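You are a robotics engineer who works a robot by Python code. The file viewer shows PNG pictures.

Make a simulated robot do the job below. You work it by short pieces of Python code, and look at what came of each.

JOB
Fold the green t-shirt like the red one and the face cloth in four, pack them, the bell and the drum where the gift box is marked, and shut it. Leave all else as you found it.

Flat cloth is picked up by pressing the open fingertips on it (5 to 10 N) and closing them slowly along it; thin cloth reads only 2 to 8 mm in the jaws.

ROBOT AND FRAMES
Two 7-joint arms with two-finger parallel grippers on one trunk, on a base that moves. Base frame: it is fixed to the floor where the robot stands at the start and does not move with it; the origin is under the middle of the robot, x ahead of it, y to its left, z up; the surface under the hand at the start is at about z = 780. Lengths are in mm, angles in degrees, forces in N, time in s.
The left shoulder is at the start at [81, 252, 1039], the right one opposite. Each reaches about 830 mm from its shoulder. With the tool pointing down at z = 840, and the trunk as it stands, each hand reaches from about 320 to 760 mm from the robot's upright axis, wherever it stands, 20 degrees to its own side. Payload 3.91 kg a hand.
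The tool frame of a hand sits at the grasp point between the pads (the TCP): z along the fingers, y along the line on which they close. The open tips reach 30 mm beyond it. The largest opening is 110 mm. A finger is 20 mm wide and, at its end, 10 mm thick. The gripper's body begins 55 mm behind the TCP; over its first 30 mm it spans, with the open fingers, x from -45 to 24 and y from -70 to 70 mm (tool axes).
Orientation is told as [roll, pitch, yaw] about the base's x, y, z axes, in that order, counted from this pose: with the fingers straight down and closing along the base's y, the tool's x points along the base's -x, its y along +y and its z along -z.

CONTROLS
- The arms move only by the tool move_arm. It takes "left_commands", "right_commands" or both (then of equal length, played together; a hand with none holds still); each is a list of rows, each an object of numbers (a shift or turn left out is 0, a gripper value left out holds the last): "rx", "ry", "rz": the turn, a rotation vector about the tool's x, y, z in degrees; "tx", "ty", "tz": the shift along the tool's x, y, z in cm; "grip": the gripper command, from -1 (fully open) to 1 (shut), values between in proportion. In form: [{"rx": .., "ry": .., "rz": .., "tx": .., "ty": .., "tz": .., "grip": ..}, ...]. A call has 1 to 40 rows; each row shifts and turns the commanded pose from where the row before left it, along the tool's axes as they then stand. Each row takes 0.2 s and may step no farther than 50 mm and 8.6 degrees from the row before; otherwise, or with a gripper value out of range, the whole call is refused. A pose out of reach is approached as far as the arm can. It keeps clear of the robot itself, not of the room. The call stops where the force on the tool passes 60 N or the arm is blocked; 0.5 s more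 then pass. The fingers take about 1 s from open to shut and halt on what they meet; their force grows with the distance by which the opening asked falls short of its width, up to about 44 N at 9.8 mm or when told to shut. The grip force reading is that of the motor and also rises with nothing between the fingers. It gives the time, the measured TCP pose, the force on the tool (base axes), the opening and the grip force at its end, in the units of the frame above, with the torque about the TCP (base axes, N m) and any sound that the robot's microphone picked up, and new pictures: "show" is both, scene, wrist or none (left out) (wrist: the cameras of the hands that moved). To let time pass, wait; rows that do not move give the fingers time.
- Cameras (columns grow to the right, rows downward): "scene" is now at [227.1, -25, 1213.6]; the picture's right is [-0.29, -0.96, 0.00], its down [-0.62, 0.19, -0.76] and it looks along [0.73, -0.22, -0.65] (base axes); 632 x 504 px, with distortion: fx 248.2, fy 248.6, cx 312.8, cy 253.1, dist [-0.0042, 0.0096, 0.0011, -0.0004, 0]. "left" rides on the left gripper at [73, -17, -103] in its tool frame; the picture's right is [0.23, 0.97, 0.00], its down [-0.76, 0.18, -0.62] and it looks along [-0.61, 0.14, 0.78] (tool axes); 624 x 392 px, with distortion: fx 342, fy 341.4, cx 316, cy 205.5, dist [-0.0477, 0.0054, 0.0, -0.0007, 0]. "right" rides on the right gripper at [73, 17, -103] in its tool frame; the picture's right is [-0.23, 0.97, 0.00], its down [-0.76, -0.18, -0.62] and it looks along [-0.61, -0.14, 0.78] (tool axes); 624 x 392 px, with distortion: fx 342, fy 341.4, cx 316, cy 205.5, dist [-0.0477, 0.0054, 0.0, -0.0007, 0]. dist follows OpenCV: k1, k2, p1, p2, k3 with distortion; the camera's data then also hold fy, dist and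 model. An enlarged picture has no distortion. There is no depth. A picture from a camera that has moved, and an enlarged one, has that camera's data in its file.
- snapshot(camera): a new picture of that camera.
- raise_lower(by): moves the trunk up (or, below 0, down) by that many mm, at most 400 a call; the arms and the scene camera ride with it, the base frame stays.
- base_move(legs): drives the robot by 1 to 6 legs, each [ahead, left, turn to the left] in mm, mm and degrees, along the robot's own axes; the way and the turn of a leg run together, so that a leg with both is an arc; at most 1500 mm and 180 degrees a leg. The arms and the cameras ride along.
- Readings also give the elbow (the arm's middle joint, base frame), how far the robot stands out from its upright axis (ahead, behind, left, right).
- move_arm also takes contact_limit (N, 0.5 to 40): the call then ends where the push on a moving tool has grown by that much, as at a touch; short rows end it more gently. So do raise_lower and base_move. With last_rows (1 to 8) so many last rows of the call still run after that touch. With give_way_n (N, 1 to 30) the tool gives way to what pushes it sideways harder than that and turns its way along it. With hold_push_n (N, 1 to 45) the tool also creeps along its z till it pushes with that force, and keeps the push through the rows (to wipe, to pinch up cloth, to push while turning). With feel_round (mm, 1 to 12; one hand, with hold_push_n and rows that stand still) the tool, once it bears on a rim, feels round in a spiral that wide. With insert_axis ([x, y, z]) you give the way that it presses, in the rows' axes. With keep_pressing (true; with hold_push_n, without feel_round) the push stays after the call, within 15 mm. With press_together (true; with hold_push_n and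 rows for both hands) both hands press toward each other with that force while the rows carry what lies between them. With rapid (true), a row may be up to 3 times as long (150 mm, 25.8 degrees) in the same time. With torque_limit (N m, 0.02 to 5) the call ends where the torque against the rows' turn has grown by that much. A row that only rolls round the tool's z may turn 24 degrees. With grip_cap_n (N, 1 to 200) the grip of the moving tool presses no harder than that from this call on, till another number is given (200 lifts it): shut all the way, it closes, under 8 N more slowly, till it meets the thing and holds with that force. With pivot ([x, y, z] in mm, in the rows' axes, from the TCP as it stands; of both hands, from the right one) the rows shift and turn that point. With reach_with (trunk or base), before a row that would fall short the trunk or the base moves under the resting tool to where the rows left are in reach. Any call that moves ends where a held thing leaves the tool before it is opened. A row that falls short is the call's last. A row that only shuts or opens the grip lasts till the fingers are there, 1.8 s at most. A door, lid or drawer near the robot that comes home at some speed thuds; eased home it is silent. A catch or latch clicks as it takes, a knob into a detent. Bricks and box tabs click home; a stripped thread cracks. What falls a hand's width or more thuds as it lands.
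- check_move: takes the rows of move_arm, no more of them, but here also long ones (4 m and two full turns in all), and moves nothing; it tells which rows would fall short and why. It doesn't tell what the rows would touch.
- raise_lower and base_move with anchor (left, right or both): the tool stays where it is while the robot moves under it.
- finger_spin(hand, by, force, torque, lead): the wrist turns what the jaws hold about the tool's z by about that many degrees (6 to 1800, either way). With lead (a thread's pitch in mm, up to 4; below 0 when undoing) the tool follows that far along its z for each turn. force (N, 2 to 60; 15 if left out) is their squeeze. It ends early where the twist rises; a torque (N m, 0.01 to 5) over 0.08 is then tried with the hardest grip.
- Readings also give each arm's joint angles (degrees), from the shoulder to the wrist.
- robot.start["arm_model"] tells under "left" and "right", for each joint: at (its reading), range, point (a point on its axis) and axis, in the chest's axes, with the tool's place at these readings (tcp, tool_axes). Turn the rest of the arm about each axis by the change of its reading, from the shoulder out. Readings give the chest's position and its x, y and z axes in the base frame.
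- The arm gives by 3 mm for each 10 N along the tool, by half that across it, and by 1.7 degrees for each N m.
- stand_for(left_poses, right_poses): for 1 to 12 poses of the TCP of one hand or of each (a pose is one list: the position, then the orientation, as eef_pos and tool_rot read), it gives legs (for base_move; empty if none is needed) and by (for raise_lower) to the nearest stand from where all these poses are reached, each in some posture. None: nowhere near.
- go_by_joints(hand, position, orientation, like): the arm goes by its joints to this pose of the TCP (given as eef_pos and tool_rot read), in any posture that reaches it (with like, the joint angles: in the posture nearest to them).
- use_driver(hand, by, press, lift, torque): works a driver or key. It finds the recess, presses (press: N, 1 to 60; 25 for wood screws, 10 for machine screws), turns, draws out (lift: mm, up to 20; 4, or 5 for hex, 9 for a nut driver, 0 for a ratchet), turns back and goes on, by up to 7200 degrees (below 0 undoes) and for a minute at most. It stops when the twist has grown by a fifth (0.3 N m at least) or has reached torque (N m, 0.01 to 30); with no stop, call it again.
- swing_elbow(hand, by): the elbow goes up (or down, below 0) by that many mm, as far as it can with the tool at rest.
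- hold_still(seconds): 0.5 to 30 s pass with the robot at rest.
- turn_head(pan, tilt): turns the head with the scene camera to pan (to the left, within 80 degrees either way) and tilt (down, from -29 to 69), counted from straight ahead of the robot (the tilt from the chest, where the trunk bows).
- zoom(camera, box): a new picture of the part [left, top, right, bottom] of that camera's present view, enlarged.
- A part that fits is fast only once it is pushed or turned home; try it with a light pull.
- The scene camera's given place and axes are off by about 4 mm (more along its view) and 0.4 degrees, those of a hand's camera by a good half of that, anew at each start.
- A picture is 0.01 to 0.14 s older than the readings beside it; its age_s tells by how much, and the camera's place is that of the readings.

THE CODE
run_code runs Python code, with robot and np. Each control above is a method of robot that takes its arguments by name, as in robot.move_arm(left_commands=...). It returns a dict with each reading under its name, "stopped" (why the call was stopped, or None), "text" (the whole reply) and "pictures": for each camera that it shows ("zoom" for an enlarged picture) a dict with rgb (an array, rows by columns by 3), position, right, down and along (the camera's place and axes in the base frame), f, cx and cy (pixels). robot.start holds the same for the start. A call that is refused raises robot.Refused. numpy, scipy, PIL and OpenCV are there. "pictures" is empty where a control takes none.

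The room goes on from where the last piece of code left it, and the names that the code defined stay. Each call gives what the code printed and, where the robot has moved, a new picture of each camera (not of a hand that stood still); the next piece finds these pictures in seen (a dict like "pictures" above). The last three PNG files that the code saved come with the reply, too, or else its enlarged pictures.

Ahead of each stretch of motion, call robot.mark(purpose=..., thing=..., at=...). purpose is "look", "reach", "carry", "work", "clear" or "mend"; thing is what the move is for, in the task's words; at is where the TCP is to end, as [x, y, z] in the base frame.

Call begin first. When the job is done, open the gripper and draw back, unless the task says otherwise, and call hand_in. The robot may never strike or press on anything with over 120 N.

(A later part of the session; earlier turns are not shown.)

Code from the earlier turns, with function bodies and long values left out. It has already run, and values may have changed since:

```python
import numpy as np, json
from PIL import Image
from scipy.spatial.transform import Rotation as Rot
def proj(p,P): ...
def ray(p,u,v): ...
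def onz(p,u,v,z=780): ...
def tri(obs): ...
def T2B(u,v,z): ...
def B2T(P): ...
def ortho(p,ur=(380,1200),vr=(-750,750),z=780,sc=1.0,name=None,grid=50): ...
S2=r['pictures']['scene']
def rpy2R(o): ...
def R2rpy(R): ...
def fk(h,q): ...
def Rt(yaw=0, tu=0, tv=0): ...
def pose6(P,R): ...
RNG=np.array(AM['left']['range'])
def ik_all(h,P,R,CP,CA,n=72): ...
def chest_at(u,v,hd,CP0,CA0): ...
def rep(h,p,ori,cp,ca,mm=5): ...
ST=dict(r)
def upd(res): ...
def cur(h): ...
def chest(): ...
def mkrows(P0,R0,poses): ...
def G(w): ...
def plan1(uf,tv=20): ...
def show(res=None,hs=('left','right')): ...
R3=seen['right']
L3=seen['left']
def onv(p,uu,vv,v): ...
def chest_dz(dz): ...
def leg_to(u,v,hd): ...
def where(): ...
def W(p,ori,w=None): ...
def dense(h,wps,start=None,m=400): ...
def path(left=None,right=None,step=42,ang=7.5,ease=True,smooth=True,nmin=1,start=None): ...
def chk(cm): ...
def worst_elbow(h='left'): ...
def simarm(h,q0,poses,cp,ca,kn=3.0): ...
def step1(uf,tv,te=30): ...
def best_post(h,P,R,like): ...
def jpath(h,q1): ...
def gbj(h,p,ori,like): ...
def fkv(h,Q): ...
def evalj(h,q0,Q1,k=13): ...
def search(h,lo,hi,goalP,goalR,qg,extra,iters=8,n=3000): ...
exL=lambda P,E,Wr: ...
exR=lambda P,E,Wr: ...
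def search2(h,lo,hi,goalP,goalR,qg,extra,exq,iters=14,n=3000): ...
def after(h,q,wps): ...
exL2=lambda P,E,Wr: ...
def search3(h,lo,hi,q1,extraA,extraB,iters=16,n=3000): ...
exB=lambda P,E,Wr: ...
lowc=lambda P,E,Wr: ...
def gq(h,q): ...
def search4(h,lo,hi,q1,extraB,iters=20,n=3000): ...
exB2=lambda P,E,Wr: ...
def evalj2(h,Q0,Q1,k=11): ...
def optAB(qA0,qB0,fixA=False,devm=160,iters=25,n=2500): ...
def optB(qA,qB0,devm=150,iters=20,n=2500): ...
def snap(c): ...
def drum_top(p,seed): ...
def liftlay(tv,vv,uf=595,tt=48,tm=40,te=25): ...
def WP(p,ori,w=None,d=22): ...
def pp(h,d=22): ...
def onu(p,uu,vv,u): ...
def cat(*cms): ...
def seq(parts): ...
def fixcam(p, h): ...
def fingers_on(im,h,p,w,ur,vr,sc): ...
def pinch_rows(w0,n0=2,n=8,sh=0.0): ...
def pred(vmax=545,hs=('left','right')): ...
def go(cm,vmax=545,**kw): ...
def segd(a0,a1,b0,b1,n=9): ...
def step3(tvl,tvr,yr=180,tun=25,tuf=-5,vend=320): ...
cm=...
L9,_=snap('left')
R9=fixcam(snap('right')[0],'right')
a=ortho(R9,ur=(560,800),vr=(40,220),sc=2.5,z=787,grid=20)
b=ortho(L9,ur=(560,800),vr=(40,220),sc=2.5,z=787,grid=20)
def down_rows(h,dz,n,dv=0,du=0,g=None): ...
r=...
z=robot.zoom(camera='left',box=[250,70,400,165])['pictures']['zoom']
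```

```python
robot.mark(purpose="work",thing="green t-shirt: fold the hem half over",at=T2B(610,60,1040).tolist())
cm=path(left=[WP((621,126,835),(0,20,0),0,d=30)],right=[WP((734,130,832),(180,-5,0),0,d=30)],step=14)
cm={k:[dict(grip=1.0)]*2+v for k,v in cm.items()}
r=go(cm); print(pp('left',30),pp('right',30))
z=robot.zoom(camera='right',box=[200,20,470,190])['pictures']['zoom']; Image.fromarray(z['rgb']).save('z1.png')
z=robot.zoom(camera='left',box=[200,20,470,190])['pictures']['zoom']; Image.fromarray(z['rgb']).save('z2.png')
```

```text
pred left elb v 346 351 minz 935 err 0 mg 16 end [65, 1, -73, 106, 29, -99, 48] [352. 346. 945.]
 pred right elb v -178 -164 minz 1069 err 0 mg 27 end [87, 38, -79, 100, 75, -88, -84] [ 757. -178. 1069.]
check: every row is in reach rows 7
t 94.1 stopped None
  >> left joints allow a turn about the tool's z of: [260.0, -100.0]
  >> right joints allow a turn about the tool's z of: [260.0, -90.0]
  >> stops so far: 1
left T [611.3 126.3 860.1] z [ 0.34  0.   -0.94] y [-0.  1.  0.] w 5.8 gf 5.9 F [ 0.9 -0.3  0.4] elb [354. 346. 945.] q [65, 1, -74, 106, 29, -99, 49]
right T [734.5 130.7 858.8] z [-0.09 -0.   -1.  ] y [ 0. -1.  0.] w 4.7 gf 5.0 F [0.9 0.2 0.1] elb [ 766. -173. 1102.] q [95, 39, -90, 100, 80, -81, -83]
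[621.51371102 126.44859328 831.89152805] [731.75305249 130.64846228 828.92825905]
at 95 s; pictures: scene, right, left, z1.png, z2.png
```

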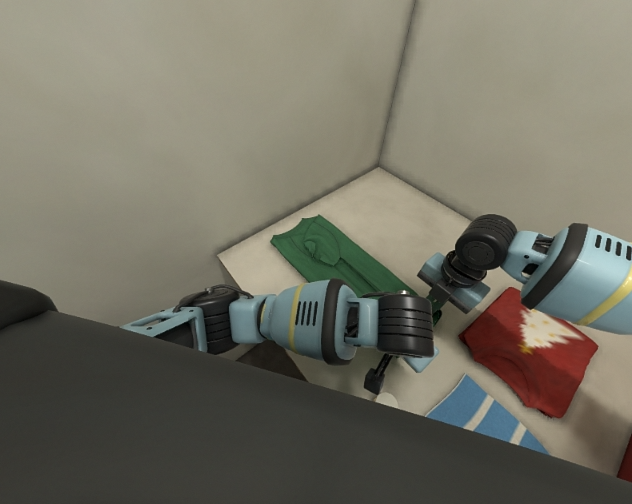

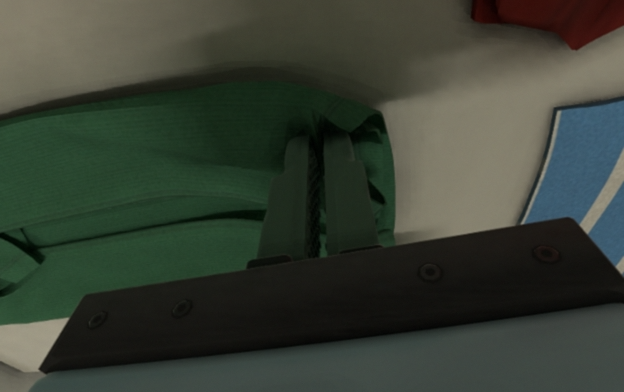

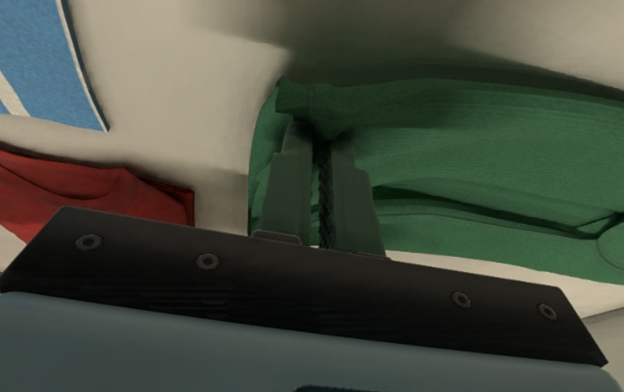

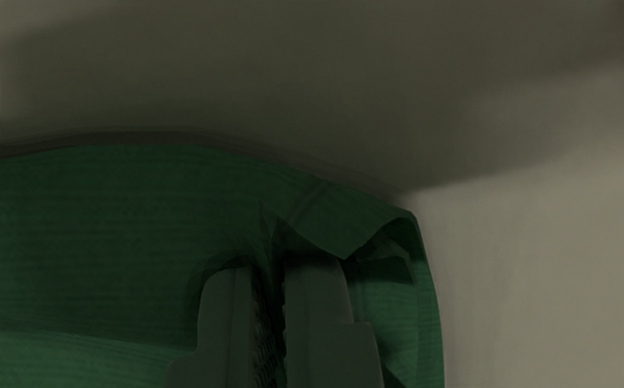

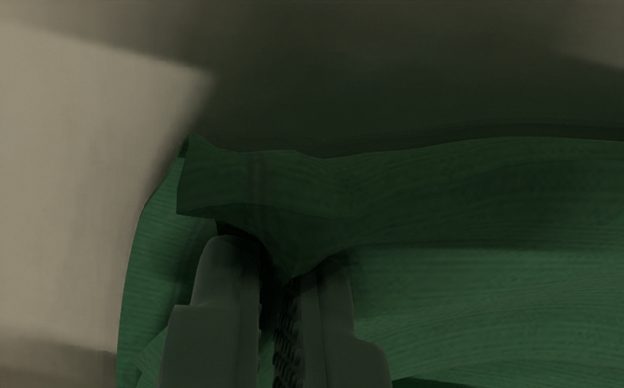

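```python
cm=path(left=[WP((612,105,905),(0,20,0),0,d=30),WP((606,70,975),(0,20,0),0,d=30),WP((604,45,1008),(0,20,0),0,d=30)],right=[WP((742,108,905),(180,-5,0),0,d=30),WP((749,72,975),(180,-5,0),0,d=30),WP((751,45,1008),(180,-5,0),0,d=30)],step=22)
r=go(cm); print(pp('left',30),pp('right',30))
z=robot.zoom(camera='scene',box=[270,190,530,400])['pictures']['zoom']; Image.fromarray(z['rgb']).save('z1.png')
ortho(z,ur=(500,860),vr=(100,560),sc=1.6,z=785,grid=25,name='o2.png');
```

```text
pred left elb v 334 348 minz 949 err 0 mg 7 end [102, -12, -78, 108, 64, -103, 77] [ 461.  334. 1131.]
 pred right elb v -252 -177 minz 1096 err 0 mg 9 end [99, 53, -65, 114, 94, -106, -83] [ 767. -252. 1143.]
check: every row is in reach rows 11
t 97.6 stopped None
  >> left joints allow a turn about the tool's z of: [250.0, -100.0]
  >> right joints allow a turn about the tool's z of: [260.0, -80.0]
  >> stops so far: 1
left T [ 596.7   46.  1033.1] z [ 0.34 -0.   -0.94] y [0. 1. 0.] w 5.8 gf 5.4 F [ 0.6 -0.2 -0.8] elb [ 463.  332. 1123.] q [100, -12, -77, 108, 63, -104, 76]
right T [ 755.9   42.8 1040. ] z [-0.09 -0.   -1.  ] y [ 0. -1.  0.] w 4.6 gf 5.1 F [ 0.   0.2 -0.3] elb [ 767. -263. 1183.] q [110, 56, -80, 114, 98, -98, -85]
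[ 606.77394046   46.00011117 1004.83827642] [ 753.17862029   42.79662653 1010.12825905]
at 98 s; pictures: scene, right, left, z1.png, o2.png
```

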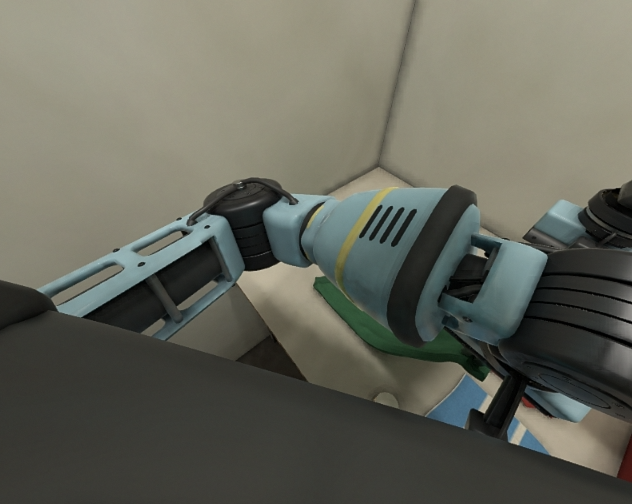

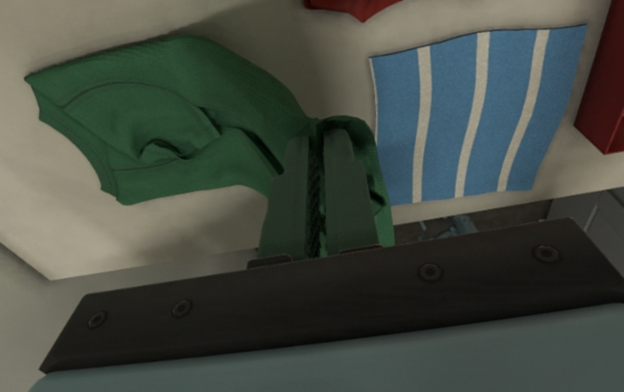

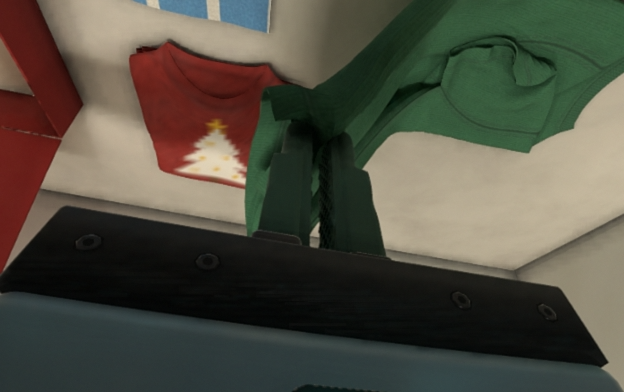

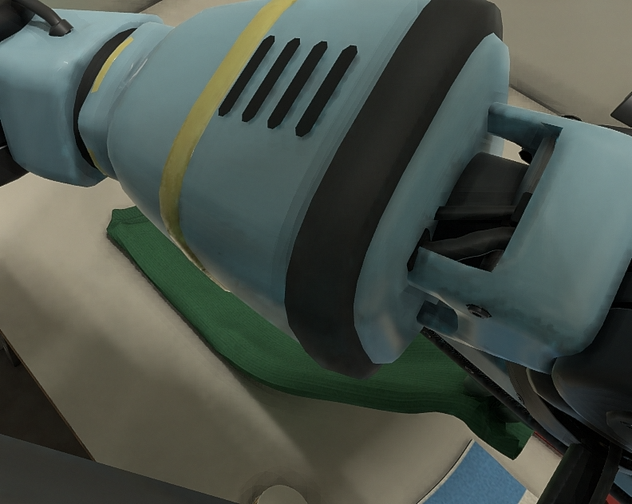

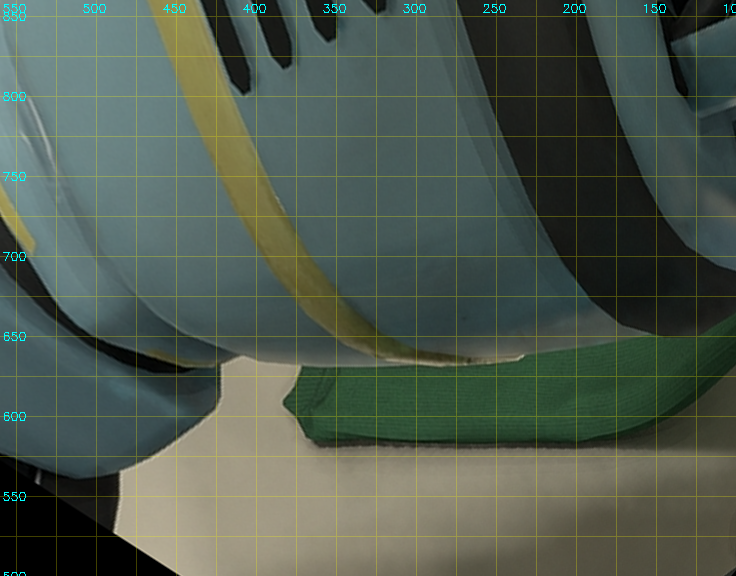

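```python
L10=seen['left']; R10=fixcam(seen['right'],'right')
a=ortho(R10,ur=(540,820),vr=(100,420),sc=2,z=784,grid=20); b=ortho(L10,ur=(540,820),vr=(100,420),sc=2,z=784,grid=20)
Image.fromarray(np.hstack([a,b])).save('o1.png')
z=robot.zoom(camera='right',box=[250,90,450,260])['pictures']['zoom']; Image.fromarray(z['rgb']).save('z1.png')
z=robot.zoom(camera='left',box=[200,60,420,250])['pictures']['zoom']; Image.fromarray(z['rgb']).save('z2.png')
```

```text
at 98 s; pictures: o1.png, z1.png, z2.png
```

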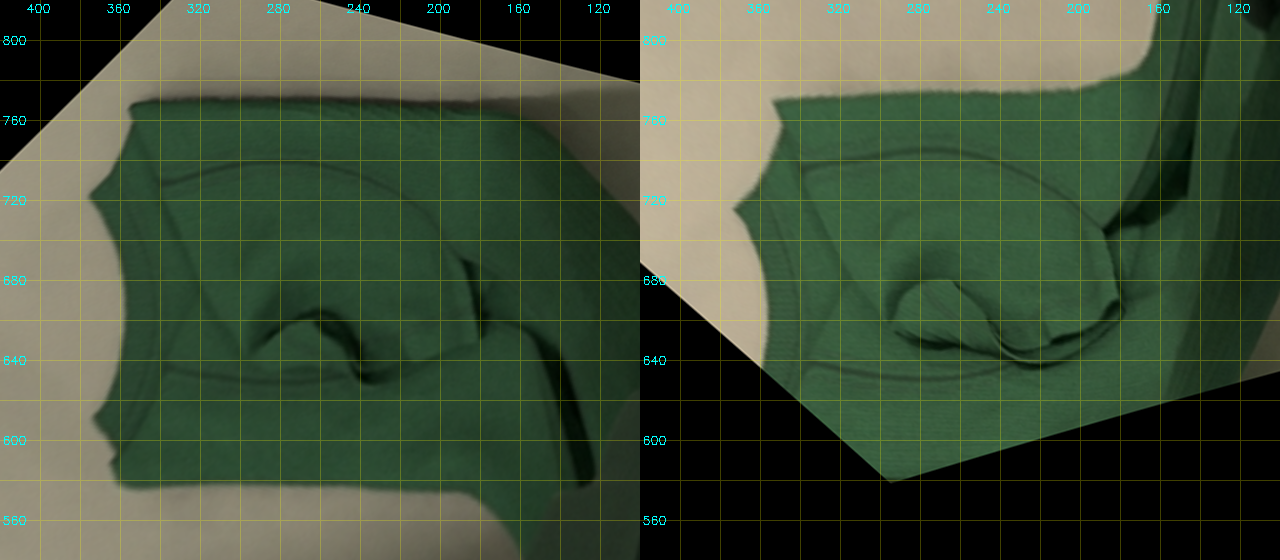

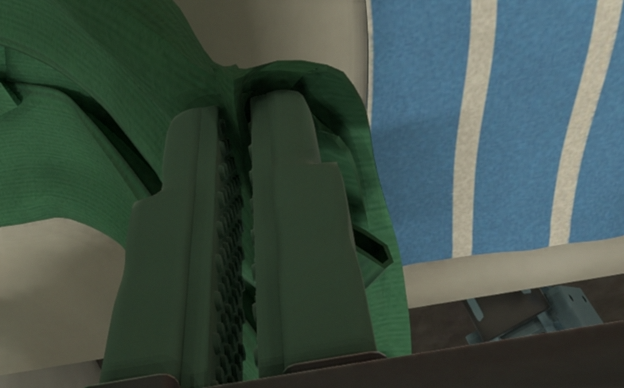

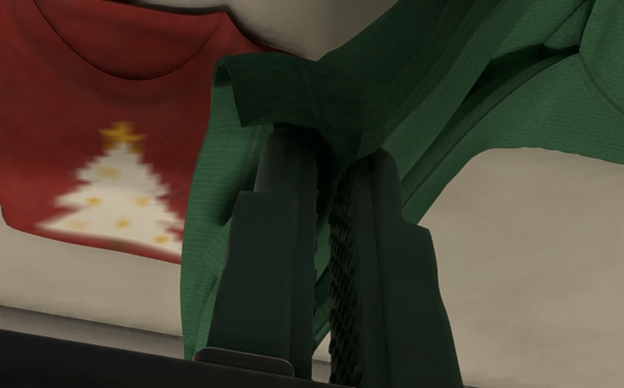

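```python
pts=[(120,990),(200,940),(268,868),(312,818),(324,801)]
cm=path(left=[WP((603,v,z),(0,20,0),0,d=30) for v,z in pts],right=[WP((750,v,z-2),(180,-5,3),0,d=30) for v,z in pts],step=24)
robot.mark(purpose="work",thing="green t-shirt: lay the hem on the shoulders",at=T2B(593,324,829).tolist())
r=go(cm); print(pp('left',30),pp('right',30))
L10,_=snap('left'); R10=fixcam(snap('right')[0],'right')
z=robot.zoom(camera='scene',box=[290,220,470,380])['pictures']['zoom']; Image.fromarray(z['rgb']).save('z1.png')
ortho(z,ur=(520,840),vr=(80,440),sc=2,z=795,grid=20,name='o2.png');
```

```text
pred left elb v 345 488 minz 1000 err 0 mg 13 end [74, 29, -75, 107, 46, -78, 37] [ 264.  485. 1000.]
 pred right elb v -252 20 minz 1051 err 0 mg 15 end [87, 1, -69, 46, 64, -85, -103] [ 678.   20. 1051.]
check: every row is in reach rows 17
t 102.0 stopped None
  >> left joints allow a turn about the tool's z of: [250.0, -190.0]
  >> right joints allow a turn about the tool's z of: [270.0, -70.0]
  >> stops so far: 1
left T [590.8 323.3 831.1] z [ 0.34 -0.   -0.94] y [-0.  1. -0.] w 6.0 gf 6.6 F [ 0.3 -0.7  0.9] elb [ 283.  508. 1051.] q [87, 31, -90, 108, 51, -70, 46]
right T [753.1 319.7 827.6] z [-0.08  0.05 -1.  ] y [-0.   -1.   -0.05] w 5.0 gf 6.2 F [-0.2 -0.9  1.3] elb [ 696.   18. 1084.] q [95, 3, -89, 48, 83, -76, -99]
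[600.99806242 323.17712429 802.89152805] [750.70959241 321.29860347 797.73761517]
at 102 s; pictures: scene, right, left, z1.png, o2.png
```

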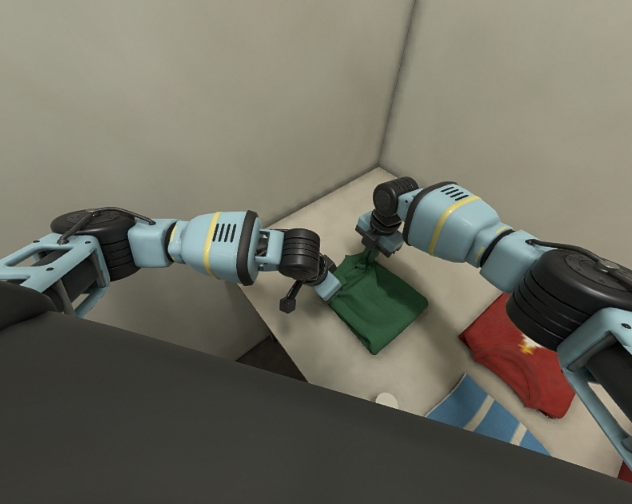

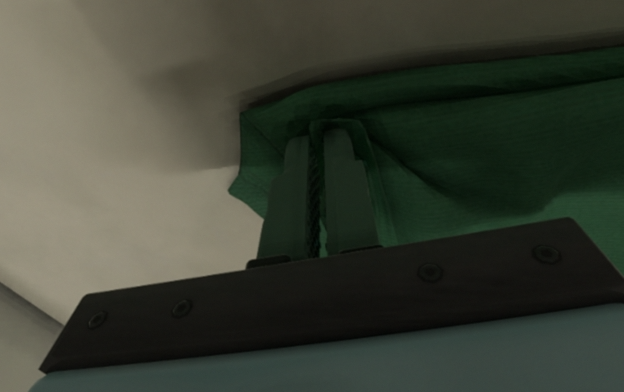

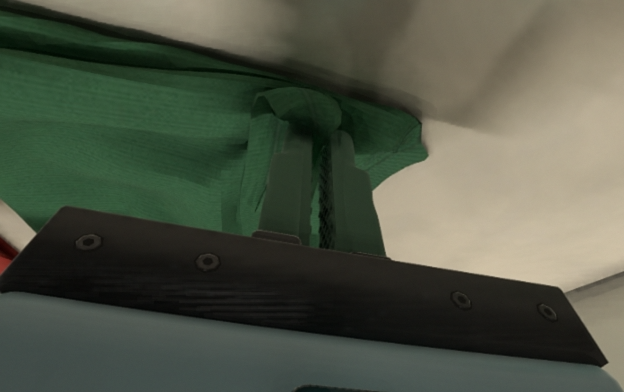

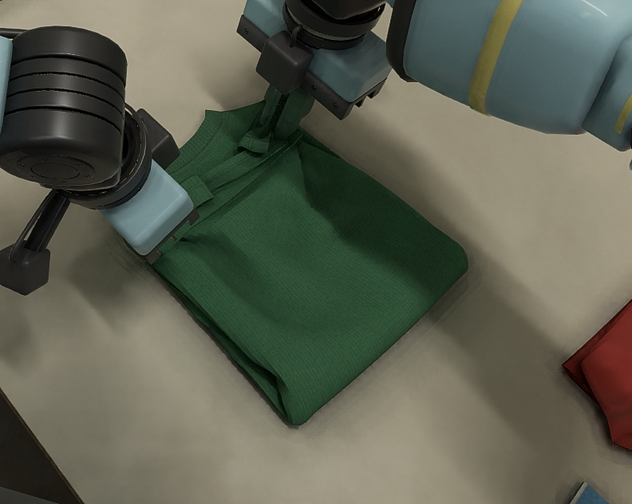

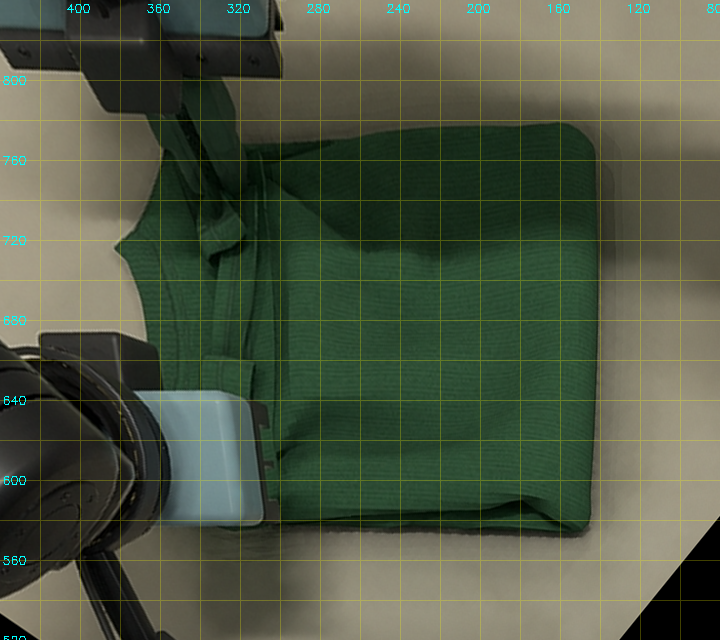

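```python
robot.mark(purpose="clear",thing="green t-shirt",at=T2B(593,360,860).tolist())
cm=seq([dict(left=[WP((601,324,803),(0,20,0),16,d=30)],right=[WP((750,322,799),(180,-5,3),16,d=30)],nmin=3,ease=False),
        dict(left=[WP((601,364,801),(0,20,2),16,d=30),WP((601,366,835),(0,20,2),16,d=30)],right=[WP((750,362,797),(180,-5,4),16,d=30),WP((750,364,832),(180,-5,4),16,d=30)],step=12,smooth=False)])
print(worst_elbow())
r=go(cm); print(pp('left',30),pp('right',30))
z=robot.zoom(camera='scene',box=[290,220,470,380])['pictures']['zoom']; Image.fromarray(z['rgb']).save('z1.png')
ortho(z,ur=(520,840),vr=(80,440),sc=2,z=795,grid=20,name='o2.png');
```

```text
[516, 516, 516, 517, 519, 522, 524, 526, 528, 529, 530]
 pred left elb v 496 505 minz 1006 err 0 mg 32 end [74, 32, -68, 109, 48, -83, 31] [ 252.  496. 1006.]
 pred right elb v 16 73 minz 1062 err 0 mg 12 end [91, -10, -58, 31, 56, -86, -110] [ 646.   67. 1079.]
check: every row is in reach rows 11
t 104.5 stopped None
  >> left joints allow a turn about the tool's z of: [240.0, -190.0]
  >> right joints allow a turn about the tool's z of: [280.0, -60.0]
  >> stops so far: 1
left T [590.6 366.2 862.3] z [ 0.34  0.03 -0.94] y [-0.01  1.    0.03] w 16.0 gf 0.1 F [ 0.2 -0.5 -0.6] elb [ 267.  524. 1078.] q [91, 35, -89, 108, 56, -71, 41]
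right T [755.3 364.6 860.9] z [-0.09  0.07 -0.99] y [-0.   -1.   -0.07] w 15.9 gf 0.1 F [ 0.9 -0.1 -0.3] elb [ 649.   76. 1107.] q [98, -10, -86, 26, 84, -78, -109]
[600.85552797 367.18996446 834.12639444] [752.57018976 366.73367268 831.09624577]
at 105 s; pictures: scene, right, left, z1.png, o2.png
```

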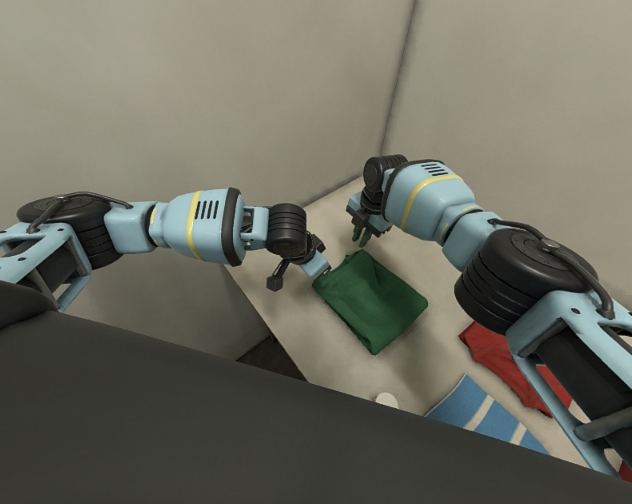

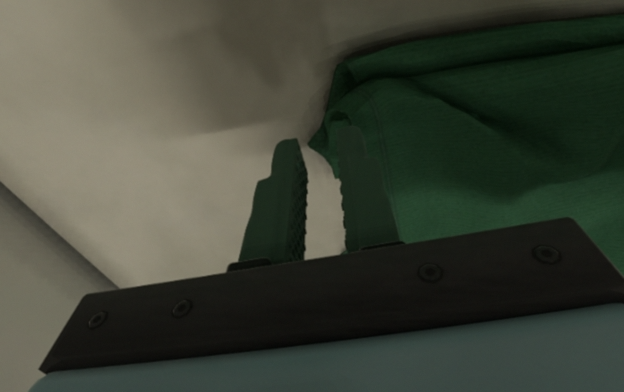

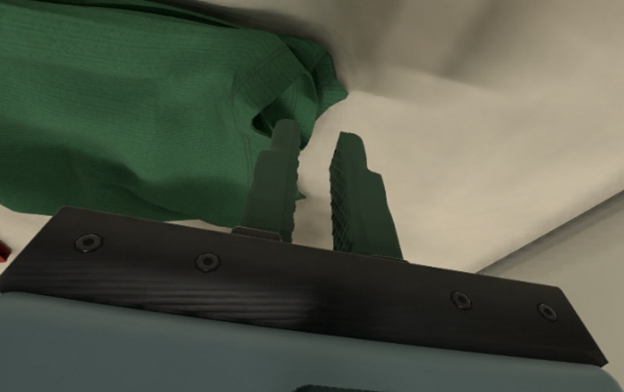

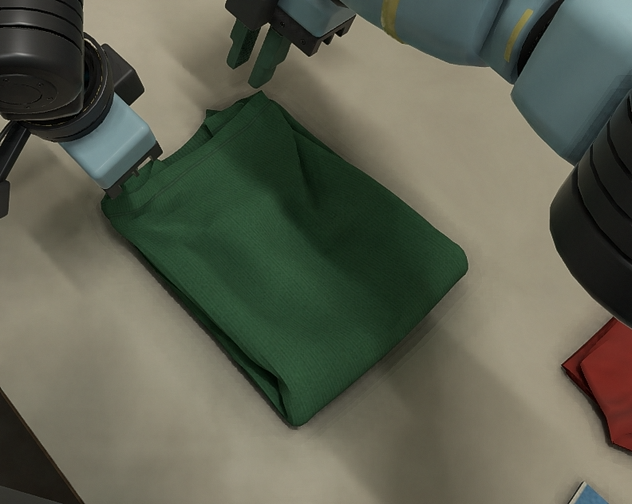

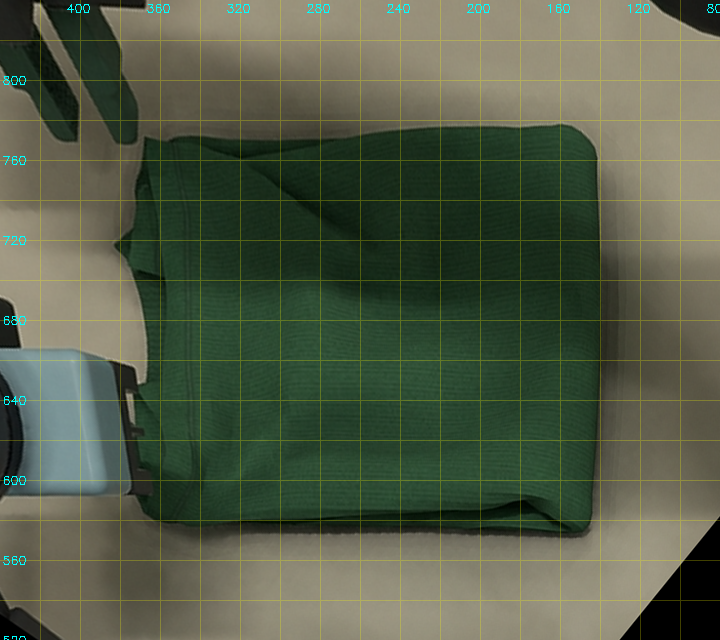

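```python
def ride(u1,v1,h1):
    cp,ca=chest(); u0,v0,h0=where(); 
    for h in ('left','right'):
        p,R,pts,_=fk(h,ST[h+'_joint angles']); PT=np.array([B2T(cp+ca@x) for x in [pts[3],pts[5],p]]); Qs=[]
        for a in np.linspace(0,1,9):
            Rz=Rot.from_euler('z',a*(h1-h0),degrees=True).as_matrix(); Qs.append((PT-[u0,v0,0])@Rz.T+[u0+(u1-u0)*a,v0+(v1-v0)*a,0])
        Qs=np.array(Qs); print(' ride',h,'v range elbow/wrist/tcp',Qs[:,:,1].min(0).round(),Qs[:,:,1].max(0).round(),'end',Qs[-1].round().tolist())
        if Qs[:,:,1].max()>545 or Qs[:,:,1].min()<-590: raise RuntimeError('too near a wall')
def drive(u,v,hd,**kw):
    ride(u,v,hd); res=robot.base_move(legs=[leg_to(u,v,hd)],**kw); show(res); print(where(),res['stands out']); return res
robot.mark(purpose="reach",thing="face cloth",at=T2B(592,-100,812).tolist())
upd(robot.turn_head(pan=-25,tilt=52))
r=drive(190,5,18)
S6=r['pictures']['scene']; ortho(S6,ur=(420,900),vr=(-300,420),sc=1.6,z=783,name='o1.png',grid=25);
```

```text
ride left v range elbow/wrist/tcp [503. 266. 252.] [525. 359. 365.] end [[369.0, 503.0, 1077.0], [563.0, 266.0, 1040.0], [627.0, 252.0, 862.0]]
 ride right v range elbow/wrist/tcp [-43. 183. 201.] [ 74. 352. 365.] end [[592.0, -43.0, 1105.0], [795.0, 183.0, 1048.0], [783.0, 201.0, 860.0]]
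t 107.7 stopped None
  >> stops so far: 1
left T [625.  254.6 861.8] z [ 0.34 -0.07 -0.94] y [0.3  0.95 0.03] w 16.0 gf 0.2 F [ 0.9  0.5 -0.1] elb [ 368.  503. 1078.] q [91, 35, -89, 108, 56, -71, 41]
right T [780.2 205.  861.6] z [-0.07  0.09 -0.99] y [-0.31 -0.95 -0.07] w 15.9 gf 0.0 F [-0.7 -0.1  0.2] elb [ 590.  -37. 1107.] q [98, -10, -86, 26, 84, -79, -110]
[192.8, 7.0, np.float64(18.0)] [698.0, 280.0, 481.0, 316.0]
at 108 s; pictures: scene, right, left, o1.png
```

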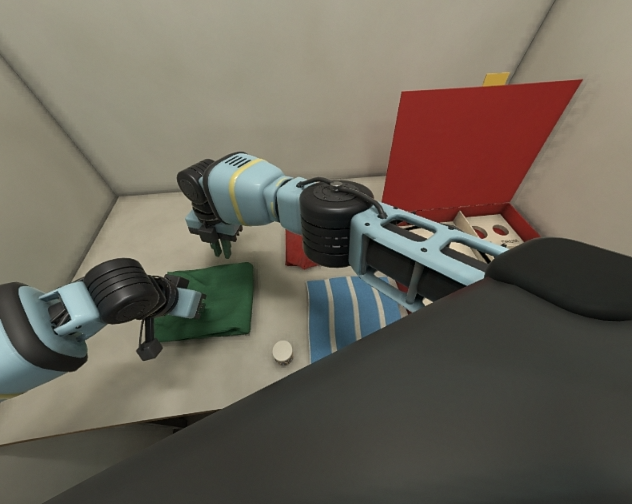

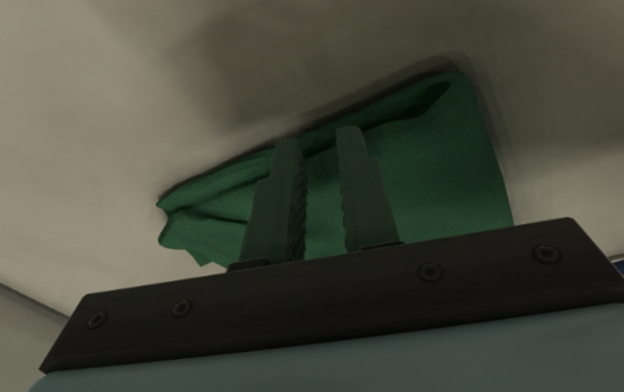

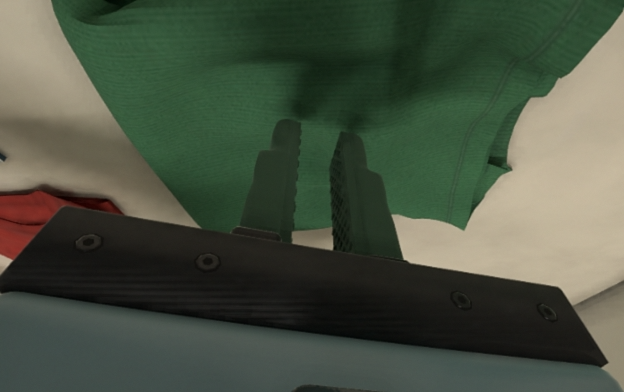

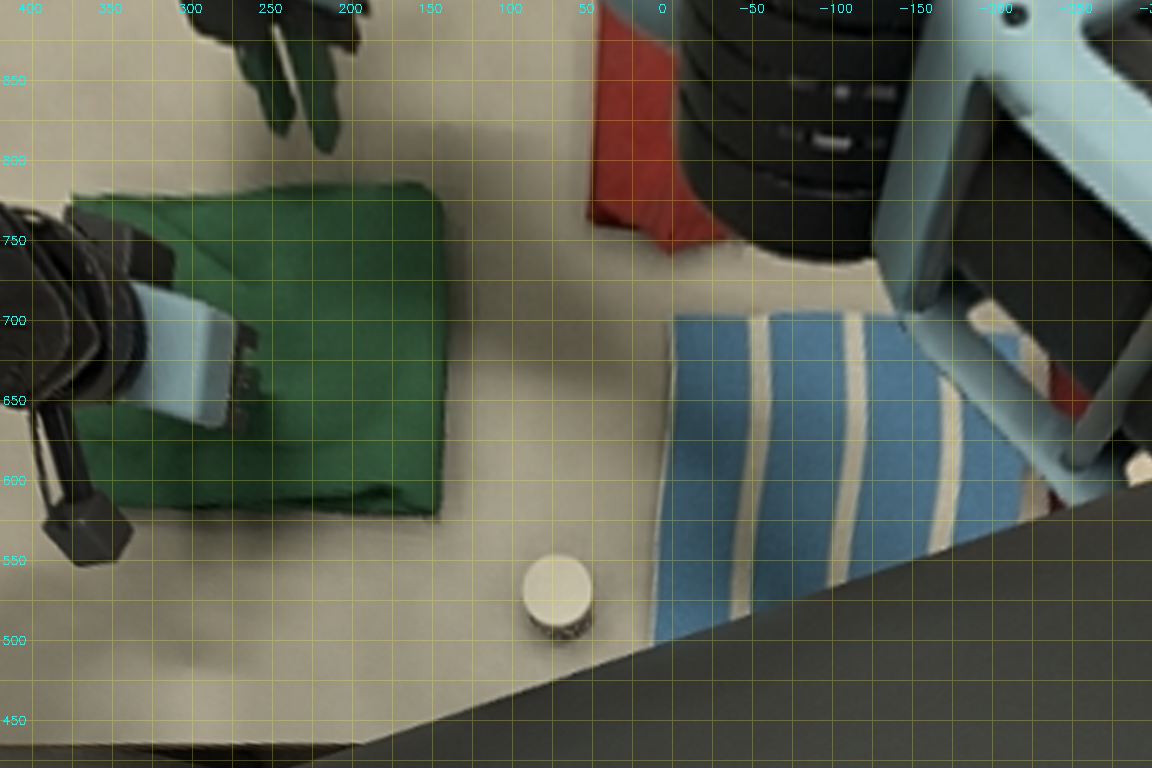

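```python
ims=[ortho(p,ur=(450,730),vr=(-250,50),sc=1.7,z=784,grid=20) for p in (S2,fixcam(R3,'right'),L3)]
Image.fromarray(np.hstack(ims)).save('o1.png')
```

```text
at 108 s; pictures: o1.png
```

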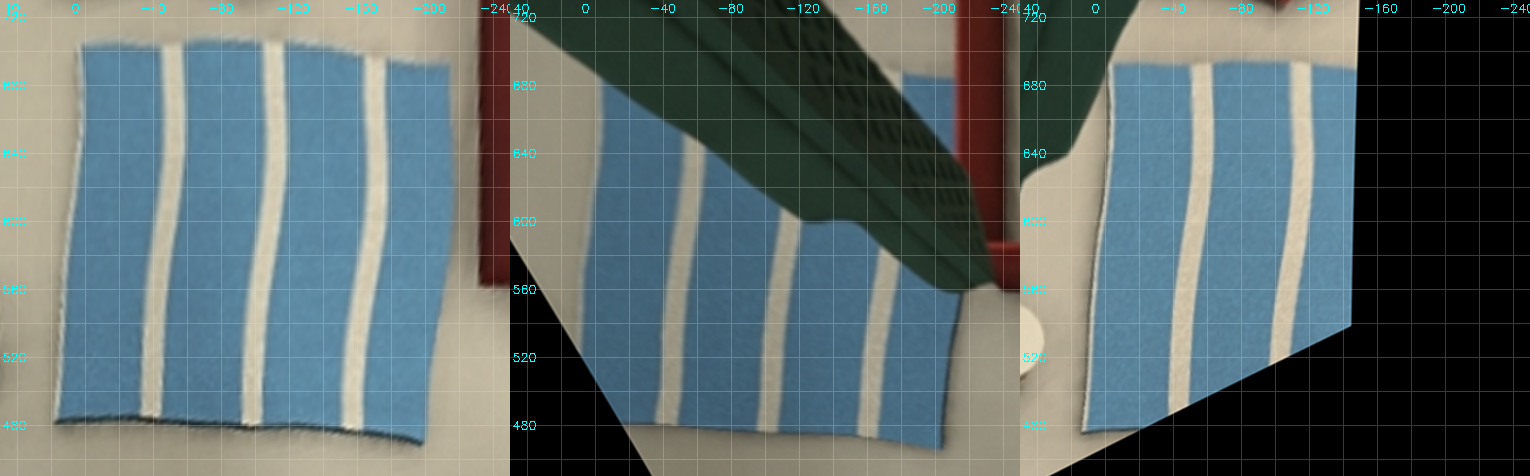

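```python
robot.mark(purpose="reach",thing="face cloth",at=T2B(588,-18,812).tolist())
wl=[WP((615,90,865),(55,8,-6),44,d=30),WP((589,-17,825),(87,0,-10),44,d=30),WP((589,-17,806),(87,0,-10),44,d=30)]
wr=[WP((690,-40,880),(120,0,3),44,d=30),WP((580,-193,835),(87,0,0),44,d=30),WP((580,-193,806),(87,0,0),44,d=30)]
cm=path(left=wl,right=wr); pred(); chk(cm)
# forecast of the fold that follows
cp,ca=chest(); qe={h:simarm(h,ST[h+'_joint angles'],path.pos[h],cp,ca)[-1][0] for h in ('left','right')}
pts=[(610,850),(690,895),(665,865),(600,815),(578,797)]
path(left=[WP((u+4,-17,z),(90,5,-10),d=30) for u,z in pts],right=[WP((u,-195,z),(90,5,0),d=30) for u,z in pts],start={'left':wl[-1][:2],'right':wr[-1][:2]})
for h in qe:
    sm=simarm(h,qe[h],path.pos[h],cp,ca); print(h,max(a[2] for a in sm),min(np.minimum(a[0]-RNG[:,0],RNG[:,1]-a[0]).min() for a in sm),sm[-1][0].round(),sm[-1][1].round())
```

```text
pred left elb v 270 500 minz 963 err 0 mg 13 end [68, -7, -70, 85, 48, -97, 147] [416. 270. 963.]
 pred right elb v -487 -61 minz 1053 err 0 mg 6 end [52, 71, -58, 135, 60, -84, -9] [ 492. -485. 1075.]
check: every row is in reach rows 19
left 4.642688627855662e-12 7.87256686381396 [ 65.  -5. -72.  90.  41. -95. 152.] [403. 277. 948.]
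right 6.512231742243329e-13 6.907505096592558 [ 44.  71. -54. 137.  51. -83. -10.] [ 479. -489. 1066.]
at 108 s; pictures: scene
```

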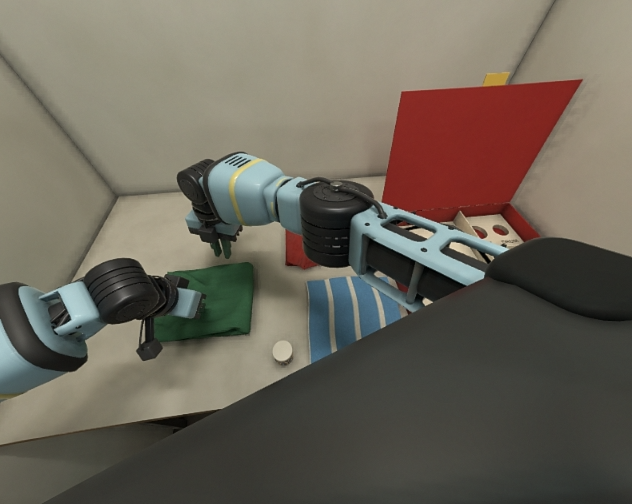

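```python
cm=path(left=wl,right=wr); r=go(cm); print(pp('left',30),pp('right',30))
L11,_=snap('left'); R11=fixcam(snap('right')[0],'right')
a=ortho(L11,ur=(450,730),vr=(-100,60),sc=2.5,z=784,grid=20); b=ortho(R11,ur=(450,730),vr=(-260,-80),sc=2.5,z=784,grid=20)
Image.fromarray(np.hstack([a,b])).save('o1.png')
```

```text
pred left elb v 270 500 minz 963 err 0 mg 13 end [68, -7, -70, 85, 48, -97, 147] [416. 270. 963.]
 pred right elb v -487 -61 minz 1053 err 0 mg 6 end [52, 71, -58, 135, 60, -84, -9] [ 492. -485. 1075.]
check: every row is in reach rows 19
t 111.8 stopped None
  >> left joints allow a turn about the tool's z of: [330.0, -30.0]
  >> right joints allow a turn about the tool's z of: [180.0, -170.0]
  >> stops so far: 1
left T [589.3 -13.7 836. ] z [ 0.   -0.17 -0.99] y [-1.    0.05 -0.01] w 44.0 gf 0.0 F [ 0.1 -0.6  1.2] elb [432. 281. 986.] q [74, -6, -76, 84, 54, -92, 151]
right T [ 578.5 -195.4  834.2] z [-0. -0. -1.] y [-1.    0.05  0.  ] w 43.9 gf 0.0 F [-0.3 -0.2  0.3] elb [ 515. -482. 1117.] q [81, 74, -90, 134, 62, -75, -4]
[589.40311246 -18.77312646 806.43996929] [ 578.45760662 -195.4573511   804.20018277]
at 112 s; pictures: scene, right, left, o1.png
```

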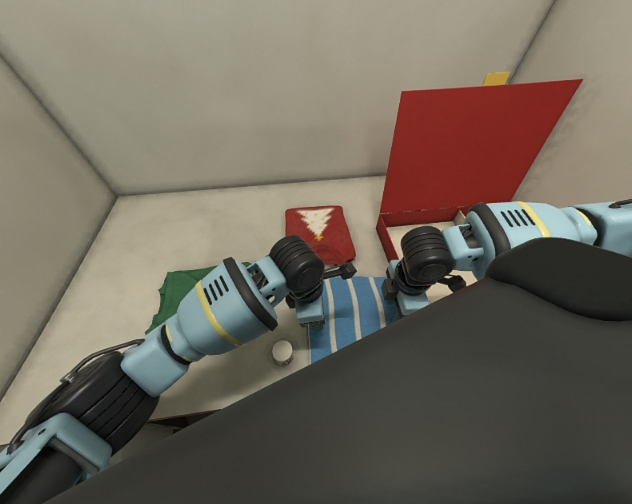

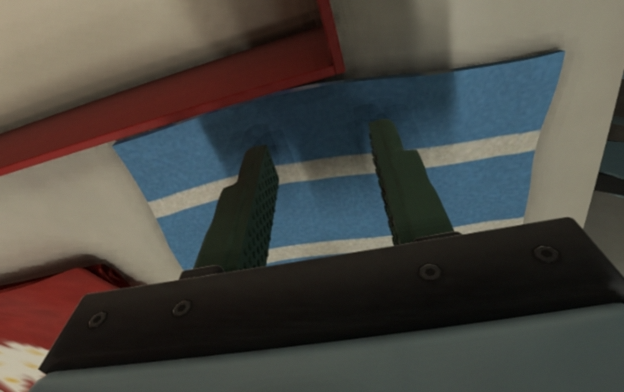

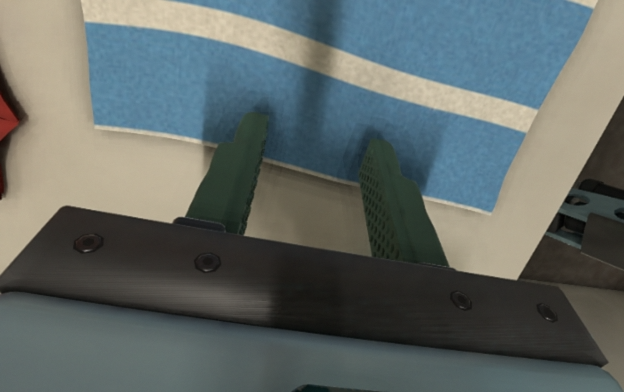

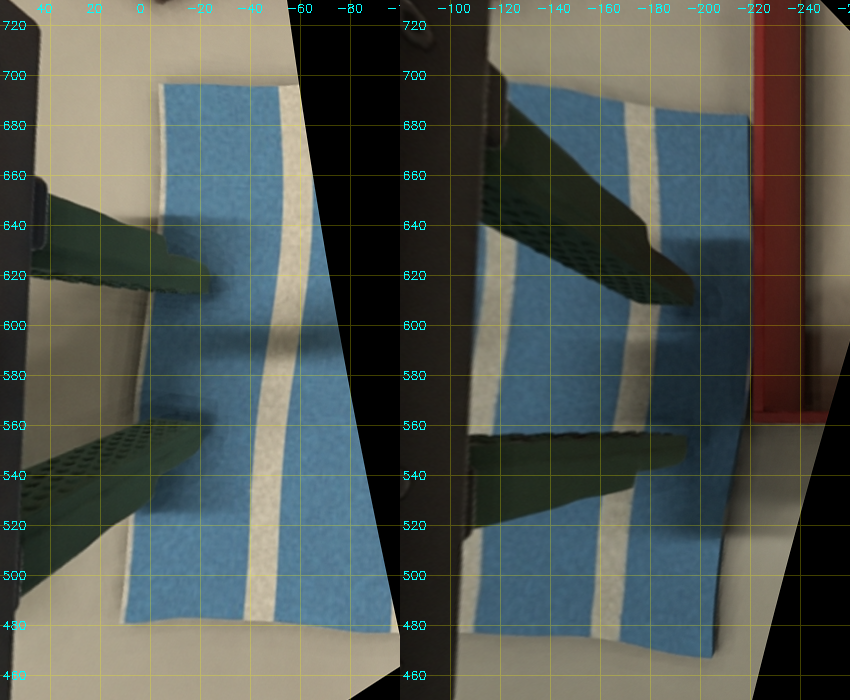

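```python
robot.mark(purpose="work",thing="face cloth: pinch the middle line",at=T2B(588,-16,813).tolist())
r=robot.move_arm(left_commands=down_rows('left',14,3,1,-0.7)+pinch_rows(44,4,8),right_commands=down_rows('right',13,3,-1,-0.5)+pinch_rows(44,4,8),hold_push_n=7); show(r); print(pp('left',30),pp('right',30))
```

```text
t 131.0 stopped None
  >> left_mean force: [-0.22, 0.31, 7.0]
  >> right_mean force: [0.15, -0.08, 6.91]
  >> left joints allow a turn about the tool's z of: [330.0, -30.0]
  >> right joints allow a turn about the tool's z of: [180.0, -170.0]
  >> stops so far: 1
left T [590.  -14.2 814.6] z [-0.   -0.18 -0.98] y [-1.    0.05 -0.01] w 5.3 gf 43.5 F [ 0.  -1.3  6.4] elb [427. 279. 974.] q [72, -6, -76, 82, 52, -90, 149]
right T [ 578.9 -196.3  813.4] z [-0.    0.01 -1.  ] y [-1.    0.05  0.  ] w 7.6 gf 5.8 F [-1.   1.4  5.9] elb [ 513. -478. 1110.] q [78, 73, -91, 132, 59, -72, -5]
[589.85752087 -19.51423006 785.07453649] [ 578.87289765 -196.10646642  783.40045692]
at 131 s; pictures: scene, right, left
```

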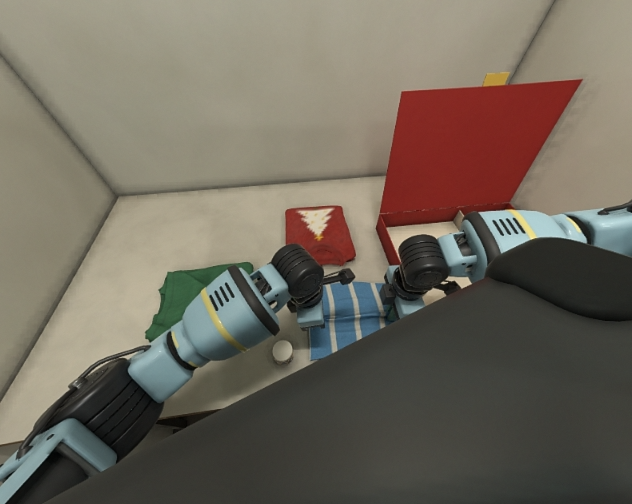

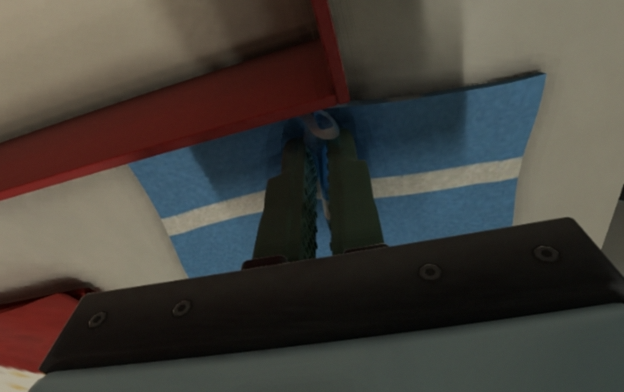

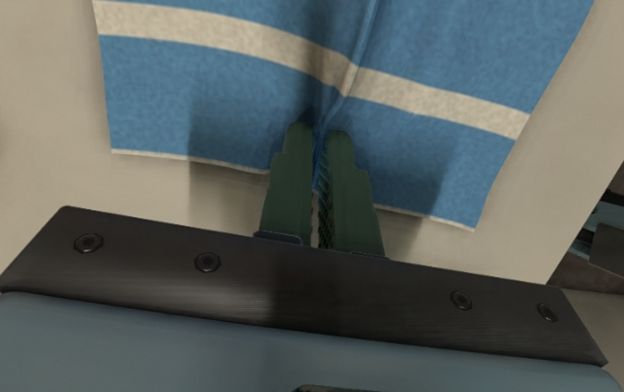

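```python
pts=[(596,835),(640,885),(690,898)]
cm=path(left=[WP((u+du,-12,z),(y,t,-10),0,d=30) for (u,z),du,y,t in zip(pts,(5,2,0),(88,89,90),(0,5,10))],right=[WP((u-du,-190,z),(y,t,0),0,d=30) for (u,z),du,y,t in zip(pts,(5,2,0),(88,89,90),(0,5,10))],step=22)
robot.mark(purpose="work",thing="face cloth: fold it in half",at=T2B(590,-12,826).tolist())
r=go(cm); print(pp('left',30),pp('right',30))
```

```text
pred left elb v 260 278 minz 973 err 0 mg 11 end [84, -12, -66, 74, 51, -93, 145] [ 464.  260. 1037.]
 pred right elb v -483 -470 minz 1096 err 0 mg 8 end [69, 69, -53, 127, 66, -92, -20] [ 522. -470. 1096.]
check: every row is in reach rows 10
t 133.5 stopped None
  >> left joints allow a turn about the tool's z of: [320.0, -30.0]
  >> right joints allow a turn about the tool's z of: [190.0, -150.0]
  >> stops so far: 1
left T [684.6  -6.9 922.3] z [ 0.17 -0.17 -0.97] y [-0.99 -0.01 -0.17] w 5.2 gf 43.7 F [0.4 0.1 0.1] elb [ 465.  261. 1040.] q [84, -11, -68, 74, 52, -92, 146]
right T [ 686.9 -187.4  925.3] z [ 0.18 -0.01 -0.98] y [-0.98  0.   -0.18] w 7.3 gf 5.7 F [-0.5  0.7 -0.6] elb [ 533. -471. 1135.] q [90, 72, -79, 126, 69, -84, -16]
[689.74581492 -11.9648447  893.17814744] [ 692.20259097 -187.63500379  895.76562435]
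at 134 s; pictures: scene, right, left
```

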